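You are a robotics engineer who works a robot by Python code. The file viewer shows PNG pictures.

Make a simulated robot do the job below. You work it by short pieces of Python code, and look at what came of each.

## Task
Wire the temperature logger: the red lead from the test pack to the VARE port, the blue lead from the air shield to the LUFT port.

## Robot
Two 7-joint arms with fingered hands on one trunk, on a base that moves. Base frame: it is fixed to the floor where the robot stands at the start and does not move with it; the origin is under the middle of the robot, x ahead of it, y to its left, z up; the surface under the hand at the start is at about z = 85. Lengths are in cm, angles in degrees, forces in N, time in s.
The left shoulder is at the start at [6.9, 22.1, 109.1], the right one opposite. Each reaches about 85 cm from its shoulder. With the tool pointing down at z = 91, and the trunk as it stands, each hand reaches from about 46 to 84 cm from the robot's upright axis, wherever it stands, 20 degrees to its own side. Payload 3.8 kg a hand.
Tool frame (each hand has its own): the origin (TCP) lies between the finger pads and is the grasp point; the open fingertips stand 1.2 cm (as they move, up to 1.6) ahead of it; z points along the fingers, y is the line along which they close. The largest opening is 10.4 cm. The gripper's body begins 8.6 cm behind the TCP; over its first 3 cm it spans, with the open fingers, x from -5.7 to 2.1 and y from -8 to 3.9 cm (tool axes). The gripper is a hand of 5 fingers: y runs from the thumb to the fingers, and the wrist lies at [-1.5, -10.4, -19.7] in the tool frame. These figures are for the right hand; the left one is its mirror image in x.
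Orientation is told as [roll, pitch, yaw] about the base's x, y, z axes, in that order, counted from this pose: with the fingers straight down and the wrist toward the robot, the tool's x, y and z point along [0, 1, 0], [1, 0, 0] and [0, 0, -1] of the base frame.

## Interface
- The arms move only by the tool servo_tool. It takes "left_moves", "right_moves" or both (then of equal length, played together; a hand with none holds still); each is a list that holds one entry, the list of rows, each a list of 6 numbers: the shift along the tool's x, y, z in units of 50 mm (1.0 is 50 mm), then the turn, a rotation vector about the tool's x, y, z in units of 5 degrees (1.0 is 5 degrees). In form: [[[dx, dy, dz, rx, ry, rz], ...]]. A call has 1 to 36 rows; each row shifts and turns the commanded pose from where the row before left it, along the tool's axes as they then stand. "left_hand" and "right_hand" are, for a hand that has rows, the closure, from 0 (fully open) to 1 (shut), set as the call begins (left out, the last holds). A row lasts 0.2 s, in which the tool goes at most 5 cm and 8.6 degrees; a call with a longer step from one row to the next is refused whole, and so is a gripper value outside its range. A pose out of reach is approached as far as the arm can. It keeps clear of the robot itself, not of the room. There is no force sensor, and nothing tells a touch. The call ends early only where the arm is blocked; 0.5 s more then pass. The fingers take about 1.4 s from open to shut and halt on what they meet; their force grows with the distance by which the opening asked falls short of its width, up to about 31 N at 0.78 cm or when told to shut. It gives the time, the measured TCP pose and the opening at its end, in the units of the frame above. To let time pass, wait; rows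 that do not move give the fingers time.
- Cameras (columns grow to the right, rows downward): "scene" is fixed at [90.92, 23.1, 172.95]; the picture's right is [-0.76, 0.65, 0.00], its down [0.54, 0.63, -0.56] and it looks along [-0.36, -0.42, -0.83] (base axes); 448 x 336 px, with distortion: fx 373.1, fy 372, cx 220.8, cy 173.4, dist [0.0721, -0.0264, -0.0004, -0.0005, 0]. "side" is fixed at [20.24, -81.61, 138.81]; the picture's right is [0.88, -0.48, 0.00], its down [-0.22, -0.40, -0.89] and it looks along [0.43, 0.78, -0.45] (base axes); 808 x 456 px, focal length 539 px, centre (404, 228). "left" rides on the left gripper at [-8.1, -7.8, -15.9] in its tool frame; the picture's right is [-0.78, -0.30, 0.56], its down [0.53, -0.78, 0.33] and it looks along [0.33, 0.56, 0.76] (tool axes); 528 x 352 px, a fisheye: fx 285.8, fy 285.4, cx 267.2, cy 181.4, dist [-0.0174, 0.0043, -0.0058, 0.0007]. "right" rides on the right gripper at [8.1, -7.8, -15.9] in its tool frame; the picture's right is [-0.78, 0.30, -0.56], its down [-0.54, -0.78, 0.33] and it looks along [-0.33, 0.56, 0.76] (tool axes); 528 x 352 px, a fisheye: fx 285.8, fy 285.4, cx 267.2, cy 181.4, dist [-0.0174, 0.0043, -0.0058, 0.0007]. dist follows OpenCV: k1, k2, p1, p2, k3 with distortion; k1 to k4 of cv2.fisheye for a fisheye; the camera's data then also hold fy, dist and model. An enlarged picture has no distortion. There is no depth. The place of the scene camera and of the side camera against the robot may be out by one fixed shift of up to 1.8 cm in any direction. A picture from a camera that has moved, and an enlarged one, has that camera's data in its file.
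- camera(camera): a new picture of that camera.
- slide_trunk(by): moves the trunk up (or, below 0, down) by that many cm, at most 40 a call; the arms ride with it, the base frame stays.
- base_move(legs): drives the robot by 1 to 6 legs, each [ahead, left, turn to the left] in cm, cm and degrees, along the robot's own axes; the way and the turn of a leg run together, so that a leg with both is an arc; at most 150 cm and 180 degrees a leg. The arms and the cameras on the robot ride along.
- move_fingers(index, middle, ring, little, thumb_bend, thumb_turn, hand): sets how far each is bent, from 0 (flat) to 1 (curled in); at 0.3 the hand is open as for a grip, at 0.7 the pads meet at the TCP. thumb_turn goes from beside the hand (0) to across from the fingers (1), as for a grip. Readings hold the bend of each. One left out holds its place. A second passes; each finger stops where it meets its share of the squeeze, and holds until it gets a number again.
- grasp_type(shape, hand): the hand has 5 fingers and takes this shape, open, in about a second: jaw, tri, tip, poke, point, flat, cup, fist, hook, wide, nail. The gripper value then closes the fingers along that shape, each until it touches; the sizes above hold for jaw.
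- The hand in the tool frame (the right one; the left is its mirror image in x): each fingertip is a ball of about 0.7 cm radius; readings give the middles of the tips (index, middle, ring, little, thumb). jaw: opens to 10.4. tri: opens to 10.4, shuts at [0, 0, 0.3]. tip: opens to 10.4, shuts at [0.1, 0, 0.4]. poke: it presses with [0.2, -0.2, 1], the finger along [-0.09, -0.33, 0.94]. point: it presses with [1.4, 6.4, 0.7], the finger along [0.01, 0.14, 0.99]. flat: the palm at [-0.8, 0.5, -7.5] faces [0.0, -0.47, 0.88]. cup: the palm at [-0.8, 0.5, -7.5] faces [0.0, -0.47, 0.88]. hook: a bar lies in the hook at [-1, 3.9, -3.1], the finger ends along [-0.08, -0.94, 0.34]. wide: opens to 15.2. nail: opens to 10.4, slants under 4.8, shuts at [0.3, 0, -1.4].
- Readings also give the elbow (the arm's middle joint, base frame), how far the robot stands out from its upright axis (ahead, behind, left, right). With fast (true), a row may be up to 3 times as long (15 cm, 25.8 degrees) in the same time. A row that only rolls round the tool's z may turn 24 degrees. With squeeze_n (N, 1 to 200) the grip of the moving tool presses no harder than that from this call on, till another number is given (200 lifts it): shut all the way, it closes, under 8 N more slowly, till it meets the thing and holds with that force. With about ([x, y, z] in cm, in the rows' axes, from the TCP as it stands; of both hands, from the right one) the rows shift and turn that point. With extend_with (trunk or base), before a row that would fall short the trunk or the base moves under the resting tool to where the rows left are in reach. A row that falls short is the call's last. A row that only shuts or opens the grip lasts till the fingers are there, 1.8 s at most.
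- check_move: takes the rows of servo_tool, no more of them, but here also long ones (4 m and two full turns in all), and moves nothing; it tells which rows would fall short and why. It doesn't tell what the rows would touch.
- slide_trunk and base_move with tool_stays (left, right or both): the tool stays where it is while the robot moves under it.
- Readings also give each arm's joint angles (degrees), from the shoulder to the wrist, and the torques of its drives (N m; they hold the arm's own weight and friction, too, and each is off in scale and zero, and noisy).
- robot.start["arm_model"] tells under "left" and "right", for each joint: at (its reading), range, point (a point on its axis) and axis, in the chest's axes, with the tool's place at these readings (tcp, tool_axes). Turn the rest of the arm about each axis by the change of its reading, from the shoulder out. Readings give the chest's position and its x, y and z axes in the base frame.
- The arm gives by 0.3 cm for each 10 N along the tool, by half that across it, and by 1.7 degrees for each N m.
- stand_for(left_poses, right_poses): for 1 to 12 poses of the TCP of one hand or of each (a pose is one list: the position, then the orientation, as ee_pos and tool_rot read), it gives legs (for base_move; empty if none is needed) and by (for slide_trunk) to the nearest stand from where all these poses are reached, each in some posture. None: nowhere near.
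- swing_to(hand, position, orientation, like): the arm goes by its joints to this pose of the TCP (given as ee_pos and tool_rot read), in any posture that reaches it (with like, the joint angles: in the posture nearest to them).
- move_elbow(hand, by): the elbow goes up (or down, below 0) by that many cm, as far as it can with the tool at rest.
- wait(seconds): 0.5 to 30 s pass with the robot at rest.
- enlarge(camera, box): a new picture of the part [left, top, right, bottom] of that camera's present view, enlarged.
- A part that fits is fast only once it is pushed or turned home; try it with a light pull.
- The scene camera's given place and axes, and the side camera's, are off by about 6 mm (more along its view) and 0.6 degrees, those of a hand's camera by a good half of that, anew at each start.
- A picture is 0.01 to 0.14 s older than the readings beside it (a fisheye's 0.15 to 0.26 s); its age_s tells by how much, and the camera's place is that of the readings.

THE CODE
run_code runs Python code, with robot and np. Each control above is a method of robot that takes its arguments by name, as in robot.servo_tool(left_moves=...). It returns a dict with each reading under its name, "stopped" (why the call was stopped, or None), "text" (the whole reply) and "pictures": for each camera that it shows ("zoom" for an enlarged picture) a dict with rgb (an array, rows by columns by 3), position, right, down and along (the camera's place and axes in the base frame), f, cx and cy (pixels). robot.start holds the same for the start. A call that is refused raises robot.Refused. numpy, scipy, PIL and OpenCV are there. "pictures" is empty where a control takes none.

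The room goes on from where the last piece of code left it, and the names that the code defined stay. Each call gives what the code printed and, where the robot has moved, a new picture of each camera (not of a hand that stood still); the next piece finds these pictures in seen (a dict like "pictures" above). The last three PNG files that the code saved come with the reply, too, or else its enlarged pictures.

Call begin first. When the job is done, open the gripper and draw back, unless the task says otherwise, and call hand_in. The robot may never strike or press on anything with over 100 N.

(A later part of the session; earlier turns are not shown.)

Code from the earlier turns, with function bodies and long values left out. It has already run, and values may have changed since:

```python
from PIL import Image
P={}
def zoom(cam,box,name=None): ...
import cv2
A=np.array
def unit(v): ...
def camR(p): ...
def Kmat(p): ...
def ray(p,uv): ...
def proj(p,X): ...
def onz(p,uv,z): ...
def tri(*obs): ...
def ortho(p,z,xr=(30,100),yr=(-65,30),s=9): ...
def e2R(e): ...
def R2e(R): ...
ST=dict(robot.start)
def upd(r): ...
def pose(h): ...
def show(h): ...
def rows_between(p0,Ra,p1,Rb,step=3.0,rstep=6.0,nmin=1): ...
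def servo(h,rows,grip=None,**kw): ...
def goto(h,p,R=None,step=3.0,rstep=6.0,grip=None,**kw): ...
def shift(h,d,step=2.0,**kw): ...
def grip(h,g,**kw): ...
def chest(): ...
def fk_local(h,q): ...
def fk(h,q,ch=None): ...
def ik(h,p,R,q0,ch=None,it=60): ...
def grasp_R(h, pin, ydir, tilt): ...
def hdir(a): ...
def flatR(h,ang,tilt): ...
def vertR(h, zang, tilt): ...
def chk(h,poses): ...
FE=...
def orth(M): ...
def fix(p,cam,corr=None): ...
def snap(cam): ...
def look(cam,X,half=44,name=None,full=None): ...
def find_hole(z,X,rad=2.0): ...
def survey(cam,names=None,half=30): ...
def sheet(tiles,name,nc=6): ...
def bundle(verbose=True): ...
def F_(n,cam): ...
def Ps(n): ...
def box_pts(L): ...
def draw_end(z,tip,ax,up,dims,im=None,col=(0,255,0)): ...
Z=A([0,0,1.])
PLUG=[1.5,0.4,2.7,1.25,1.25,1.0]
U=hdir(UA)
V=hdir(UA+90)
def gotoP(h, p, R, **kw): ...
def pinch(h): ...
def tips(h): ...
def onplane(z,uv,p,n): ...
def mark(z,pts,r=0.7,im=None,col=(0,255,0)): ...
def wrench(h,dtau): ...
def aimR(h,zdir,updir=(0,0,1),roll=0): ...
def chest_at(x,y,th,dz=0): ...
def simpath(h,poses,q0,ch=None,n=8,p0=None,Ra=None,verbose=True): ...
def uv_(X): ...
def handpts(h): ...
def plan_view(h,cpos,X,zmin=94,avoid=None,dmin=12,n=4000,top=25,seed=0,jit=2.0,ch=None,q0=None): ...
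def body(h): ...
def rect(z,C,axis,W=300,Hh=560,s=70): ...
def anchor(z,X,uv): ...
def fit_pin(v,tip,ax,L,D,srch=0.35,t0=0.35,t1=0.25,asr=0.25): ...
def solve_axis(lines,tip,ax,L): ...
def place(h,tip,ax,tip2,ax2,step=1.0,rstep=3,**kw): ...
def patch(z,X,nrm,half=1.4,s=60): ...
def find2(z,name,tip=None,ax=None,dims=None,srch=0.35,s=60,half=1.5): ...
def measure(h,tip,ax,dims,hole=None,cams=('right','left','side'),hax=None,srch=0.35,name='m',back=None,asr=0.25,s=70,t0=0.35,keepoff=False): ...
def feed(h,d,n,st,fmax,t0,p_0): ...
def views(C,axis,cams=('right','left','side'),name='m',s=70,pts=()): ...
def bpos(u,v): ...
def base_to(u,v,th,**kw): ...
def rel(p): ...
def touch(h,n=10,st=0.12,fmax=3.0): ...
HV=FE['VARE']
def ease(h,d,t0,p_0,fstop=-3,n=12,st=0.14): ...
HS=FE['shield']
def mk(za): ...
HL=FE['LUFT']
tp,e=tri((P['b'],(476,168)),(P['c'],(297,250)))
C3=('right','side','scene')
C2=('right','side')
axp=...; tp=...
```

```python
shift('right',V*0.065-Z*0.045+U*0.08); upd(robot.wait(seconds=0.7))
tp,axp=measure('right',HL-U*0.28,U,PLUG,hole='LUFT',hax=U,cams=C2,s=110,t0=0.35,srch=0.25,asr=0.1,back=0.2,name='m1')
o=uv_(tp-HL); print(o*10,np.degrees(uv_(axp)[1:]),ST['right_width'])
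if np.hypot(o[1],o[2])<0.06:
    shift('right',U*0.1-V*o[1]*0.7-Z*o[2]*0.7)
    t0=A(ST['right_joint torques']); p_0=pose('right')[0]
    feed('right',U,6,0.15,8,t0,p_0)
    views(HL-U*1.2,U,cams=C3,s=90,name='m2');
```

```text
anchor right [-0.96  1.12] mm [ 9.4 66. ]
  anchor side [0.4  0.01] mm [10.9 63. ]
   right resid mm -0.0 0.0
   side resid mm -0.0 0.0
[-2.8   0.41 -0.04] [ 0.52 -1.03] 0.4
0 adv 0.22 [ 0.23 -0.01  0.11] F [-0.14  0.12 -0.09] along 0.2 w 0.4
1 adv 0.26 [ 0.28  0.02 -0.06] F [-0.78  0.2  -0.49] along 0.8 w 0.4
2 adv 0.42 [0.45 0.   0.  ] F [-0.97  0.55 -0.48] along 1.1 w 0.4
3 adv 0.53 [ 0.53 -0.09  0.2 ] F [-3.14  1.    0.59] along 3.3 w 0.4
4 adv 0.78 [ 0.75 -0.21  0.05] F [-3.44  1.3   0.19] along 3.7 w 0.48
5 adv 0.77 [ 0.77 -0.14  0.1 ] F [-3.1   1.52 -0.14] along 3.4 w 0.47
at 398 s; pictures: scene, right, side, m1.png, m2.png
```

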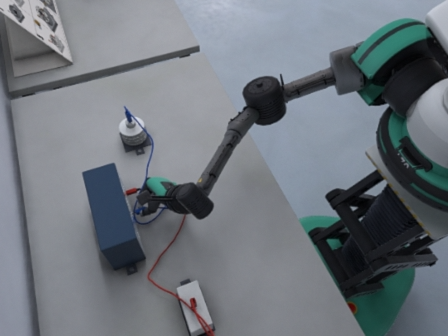

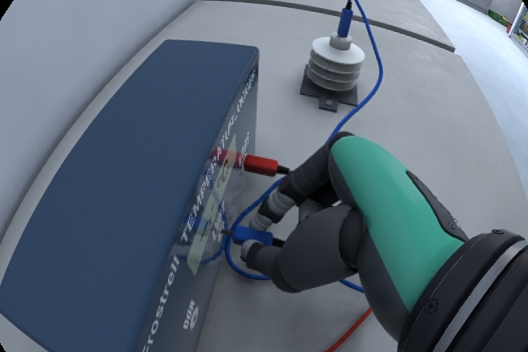

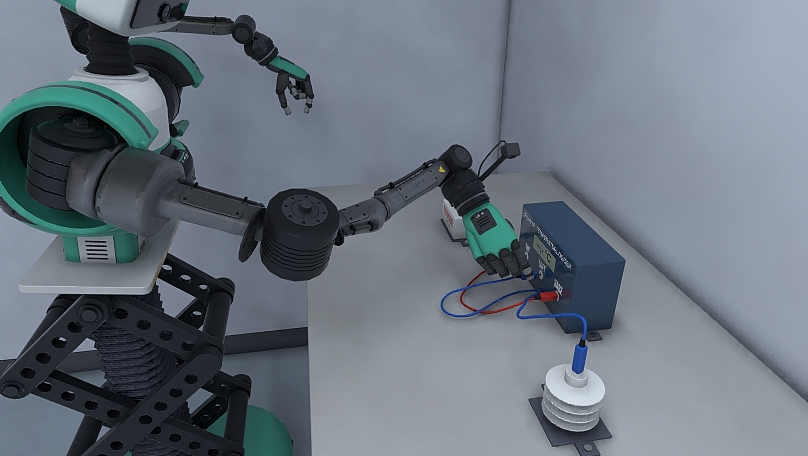

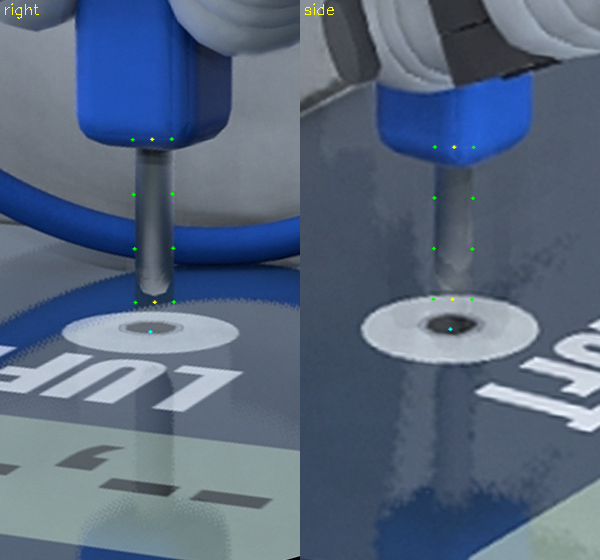

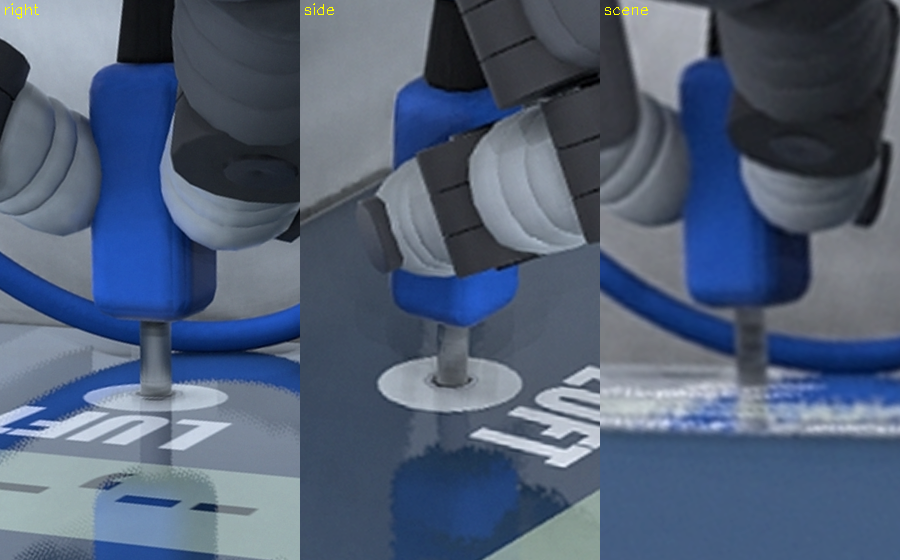

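```python
shift('right',-Z*0.04)
feed('right',U,13,0.15,16,t0,p_0)
views(HL-U*1.2,U,cams=C3,s=90,name='m1'); print(ST['right_fingertips'])
```

```text
0 adv 0.99 [ 0.95 -0.29  0.11] F [-2.74  2.1   0.28] along 3.3 w 0.56
1 adv 1.20 [ 1.18 -0.25  0.01] F [-3.27  1.85 -0.32] along 3.7 w 0.47
2 adv 1.22 [ 1.15 -0.41  0.13] F [-5.53  3.15  0.16] along 6.3 w 0.46
3 adv 1.26 [ 1.22 -0.32  0.06] F [-7.43  3.2   0.31] along 8.1 w 0.46
4 adv 1.39 [ 1.34 -0.38  0.07] F [-9.48  3.95  1.89] along 10.2 w 0.46
5 adv 1.54 [ 1.43 -0.58  0.06] F [-11.43   5.14   0.04] along 12.5 w 0.46
6 adv 1.57 [ 1.45 -0.61  0.04] F [-12.61   5.42   0.67] along 13.7 w 0.46
7 adv 1.79 [ 1.7  -0.55  0.15] F [-10.69   3.93   0.15] along 11.4 w 0.46
8 adv 1.86 [ 1.75 -0.64  0.13] F [-10.69   4.71  -0.32] along 11.6 w 0.46
9 adv 1.87 [ 1.79 -0.55  0.1 ] F [-12.33   4.68  -1.79] along 13.2 w 0.46
10 adv 1.92 [ 1.84 -0.54  0.09] F [-17.91   6.61  -1.66] along 19.1 w 0.45
[[0.12, 0.72, 0.36], [-0.94, -0.19, -5.74], [-2.51, -0.43, -6.59], [-3.73, -0.57, -7.06], [-0.11, -1.36, 0.28]]
at 405 s; pictures: scene, right, side, m1.png
```

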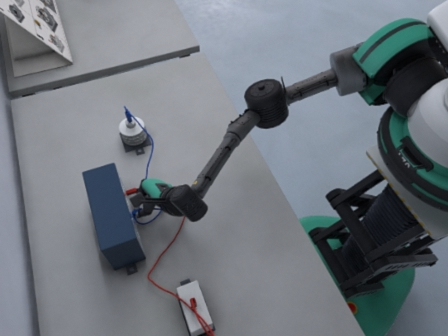

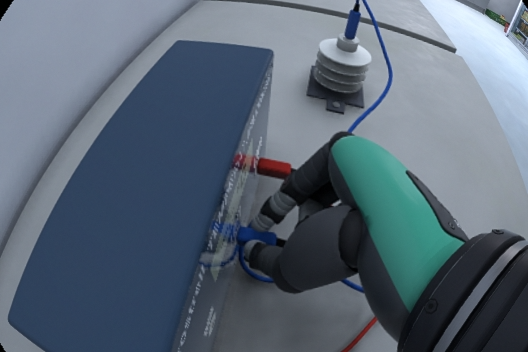

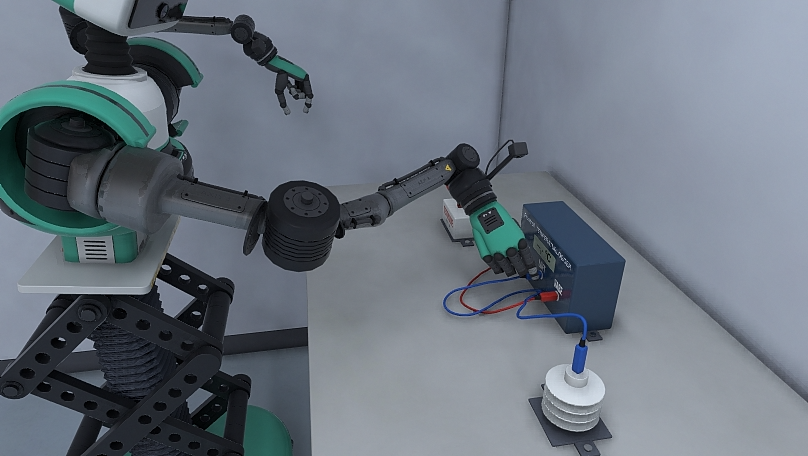

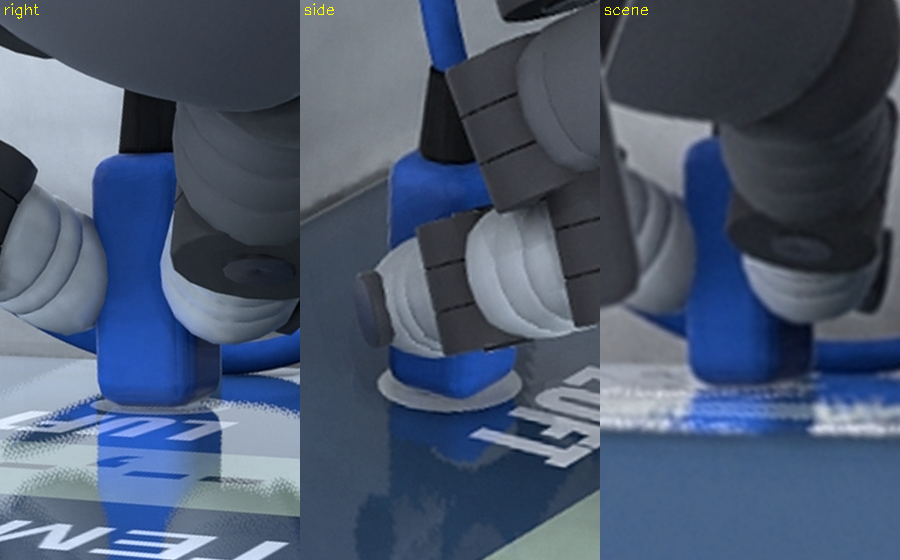

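```python
nb=ease('right',U,t0,p_0,-2.5)
views(HL-U*1.2,U,cams=C3,s=90,name='m1')
feed('right',U,12,0.14,16,t0,p_0)
nb=ease('right',U,t0,p_0,4.0)
grip('right',0.75); upd(robot.wait(seconds=0.5)); print(ST['right_width'])
Rr=pose('right')[1]
shift('right',-Rr[:,2]*5,step=0.8); show('right')
views(HL-U*1.2,U,cams=C3,s=90,name='m2');
```

```text
back 0 adv 1.89 along 16.1
back 1 adv 1.84 along 13.5
back 2 adv 1.85 along 10.3
back 3 adv 1.81 along 7.3
back 4 adv 1.90 along 4.1
back 5 adv 1.85 along 1.2
back 6 adv 1.72 along -2.2
back 7 adv 1.70 along -5.1
0 adv 1.71 [ 1.64 -0.49  0.02] F [2.86 1.8  0.51] along -2.1 w 0.44
1 adv 1.75 [ 1.68 -0.5   0.05] F [ 1.49  1.25 -0.83] along -1.0 w 0.44
2 adv 1.84 [ 1.76 -0.55 -0.01] F [-3.57  3.34 -0.67] along 4.5 w 0.61
3 adv 1.95 [ 1.87 -0.57  0.23] F [-1.74  2.17  0.36] along 2.4 w 0.47
4 adv 1.97 [ 1.88 -0.58  0.25] F [-3.98  3.41  0.32] along 4.9 w 0.36
5 adv 2.00 [ 1.91 -0.6   0.23] F [-7.2   4.74  1.15] along 8.4 w 0.36
6 adv 2.10 [ 2.   -0.63  0.01] F [-10.69   5.13   0.58] along 11.8 w 0.37
7 adv 2.12 [ 2.03 -0.63  0.01] F [-13.06   5.96   1.13] along 14.3 w 0.37
8 adv 2.17 [ 2.09 -0.59  0.13] F [-16.8    8.44   1.05] along 18.6 w 0.37
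back 0 adv 2.16 along 15.5
back 1 adv 2.13 along 13.8
back 2 adv 2.04 along 8.9
back 3 adv 2.01 along 6.4
back 4 adv 1.98 along 3.1
2.42
right pos [ 75.88 -23.29  94.25] rot [  32.6   -0.4 -114.6] w 2.42 q [  79.6   20.5  -69.7   71.8   21.3 -107.5  142.7] elbow [ 39.29 -21.75 107.17]
at 419 s; pictures: scene, right, side, m1.png, m2.png
```

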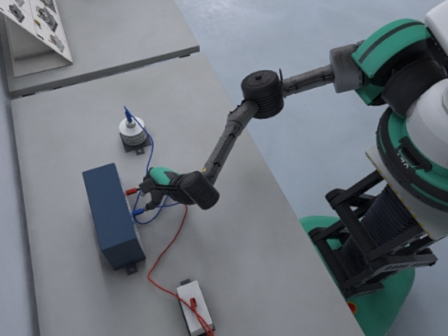

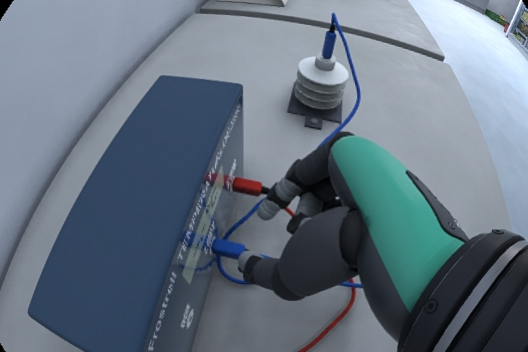

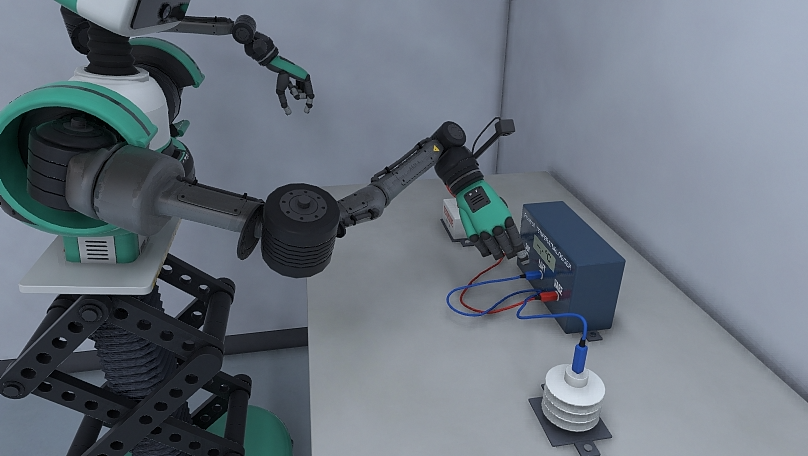

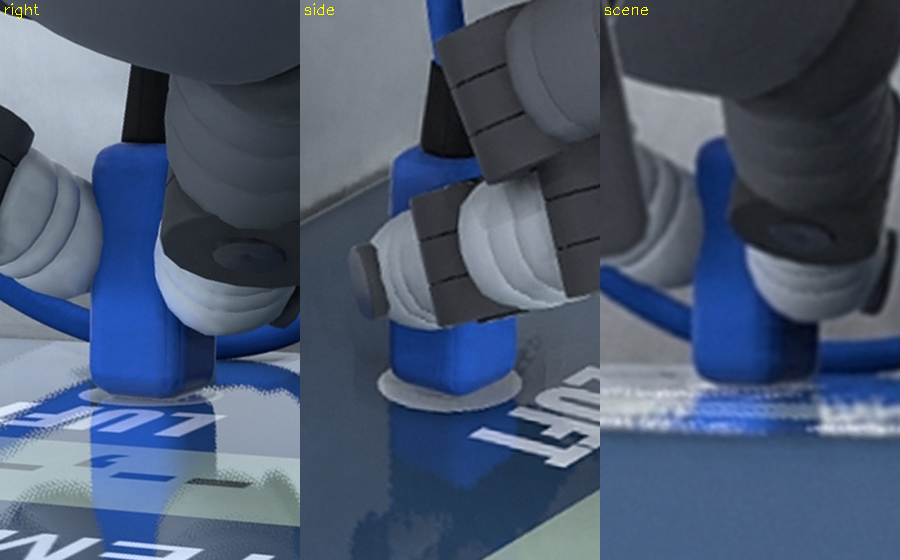

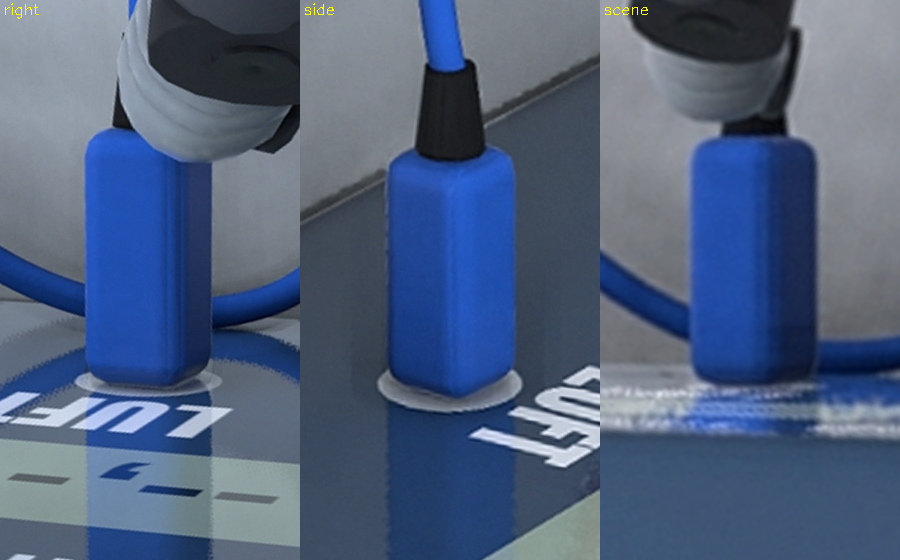

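```python
shift('right',Z*8-U*1)
p1=A([56,-18,108.]); R1=e2R([5,-10,-35]); print(chk('right',[(p1,R1)]).split('\n')[0])
goto('right',p1,R1,grip=0.0); grip('left',0.0); show('right'); show('left')
upd(robot.wait(seconds=8))
tiles=[]
for X,axis,cams in [(FE['pack']+Z*2,-Z,('side','right')),(HV-U*1.2,U,('side',)),(HL-U*1.2,U,('side',)),(HS+Z*2,-Z,('side',))]:
    for v in views(X,axis,cams=cams,name='tmp',s=70): tiles.append(cv2.convertScaleAbs(v['rgb'],alpha=1.3)[60:500,40:260])
Image.fromarray(np.hstack(tiles)).save('m1.png')
look('side',HL-U*7+Z*2,135,'a'); look('right',HL-U*3,70,'b');
```

```text
every row is in reach
right pos [ 56.13 -18.2  108.08] rot [  5.1  -9.8 -34.9] w 9.93 q [ 88.   66.5 -57.6 134.   57.5 -95.4  75.4] elbow [ 20.98 -34.46 114.13]
left pos [ 63.88  50.25 102.9 ] rot [ 0.1  0.2 -8.1] w 9.8 q [ 72.1 135.5 -60.2 134.3  99.8 -49.5  18.1] elbow [ 22.03  62.64 124.79]
at 437 s; pictures: scene, right, left, side, m1.png, a.png, b.png
```

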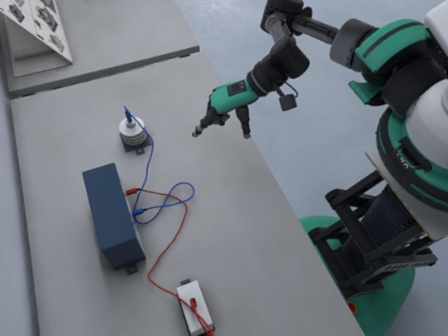

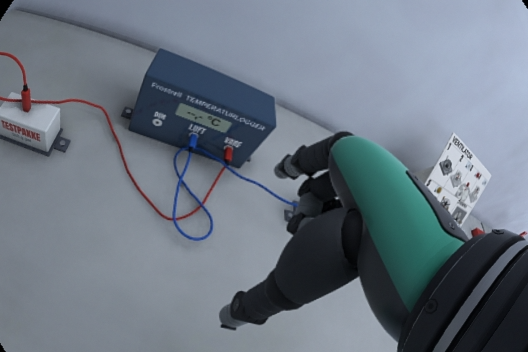

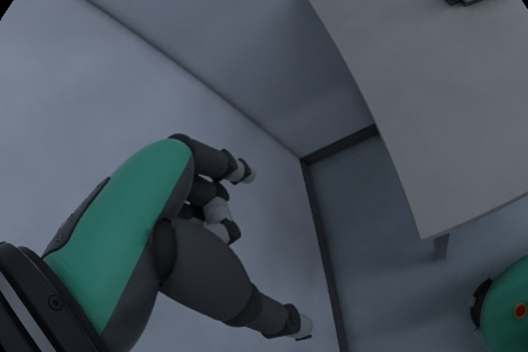

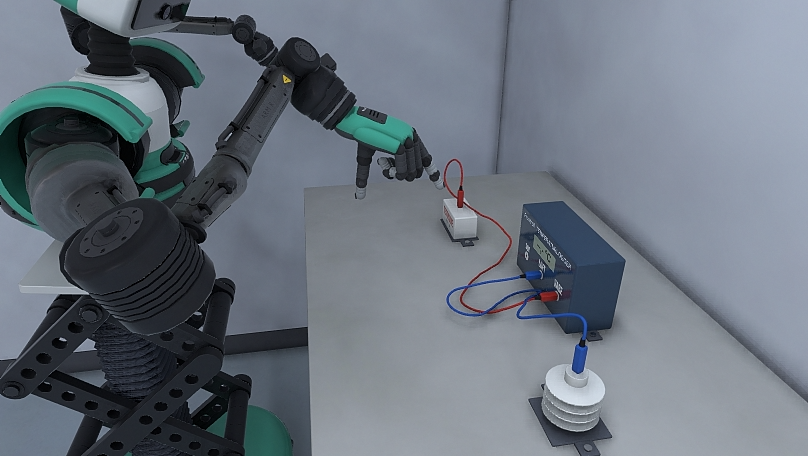

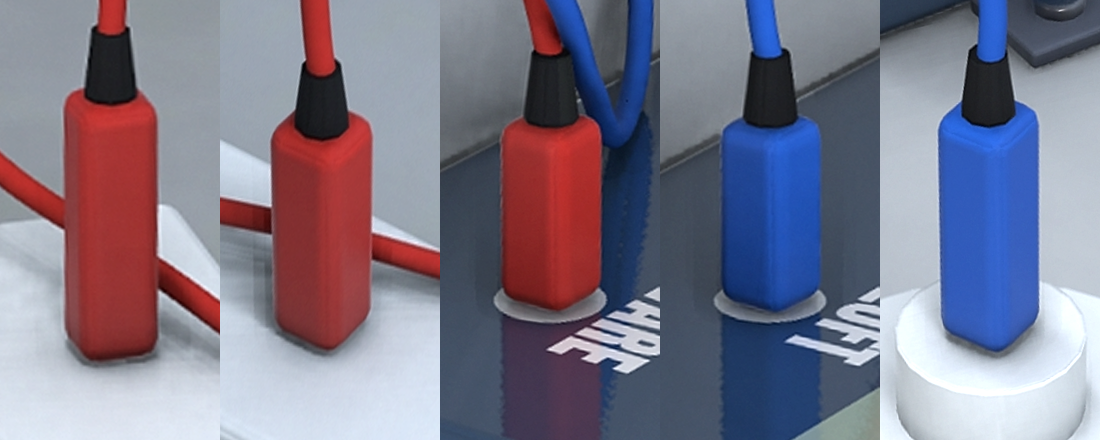

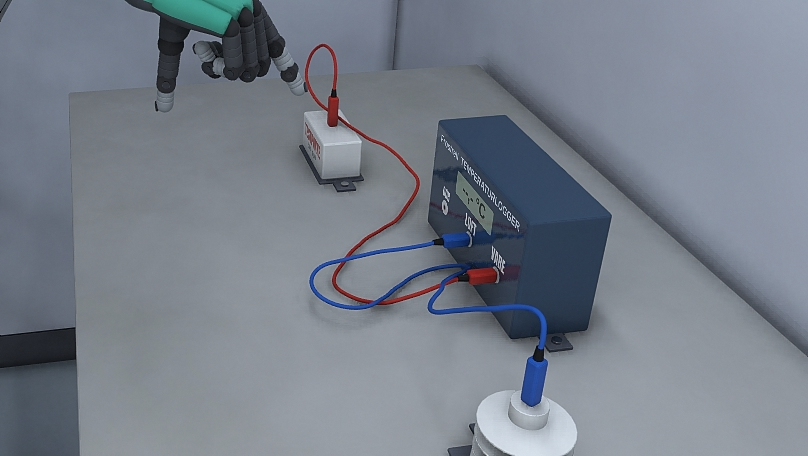

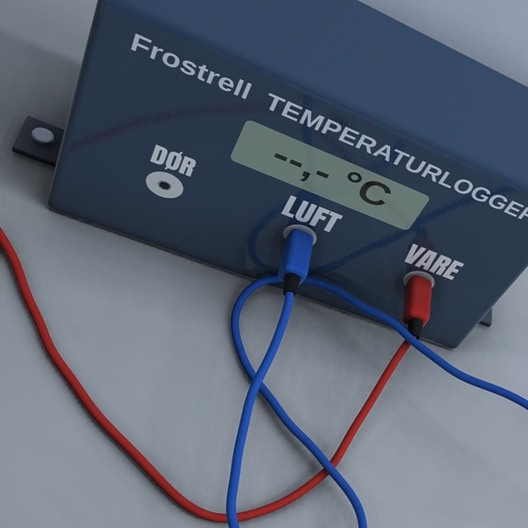

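Request:
hand_in()

```text
Handed in.
```

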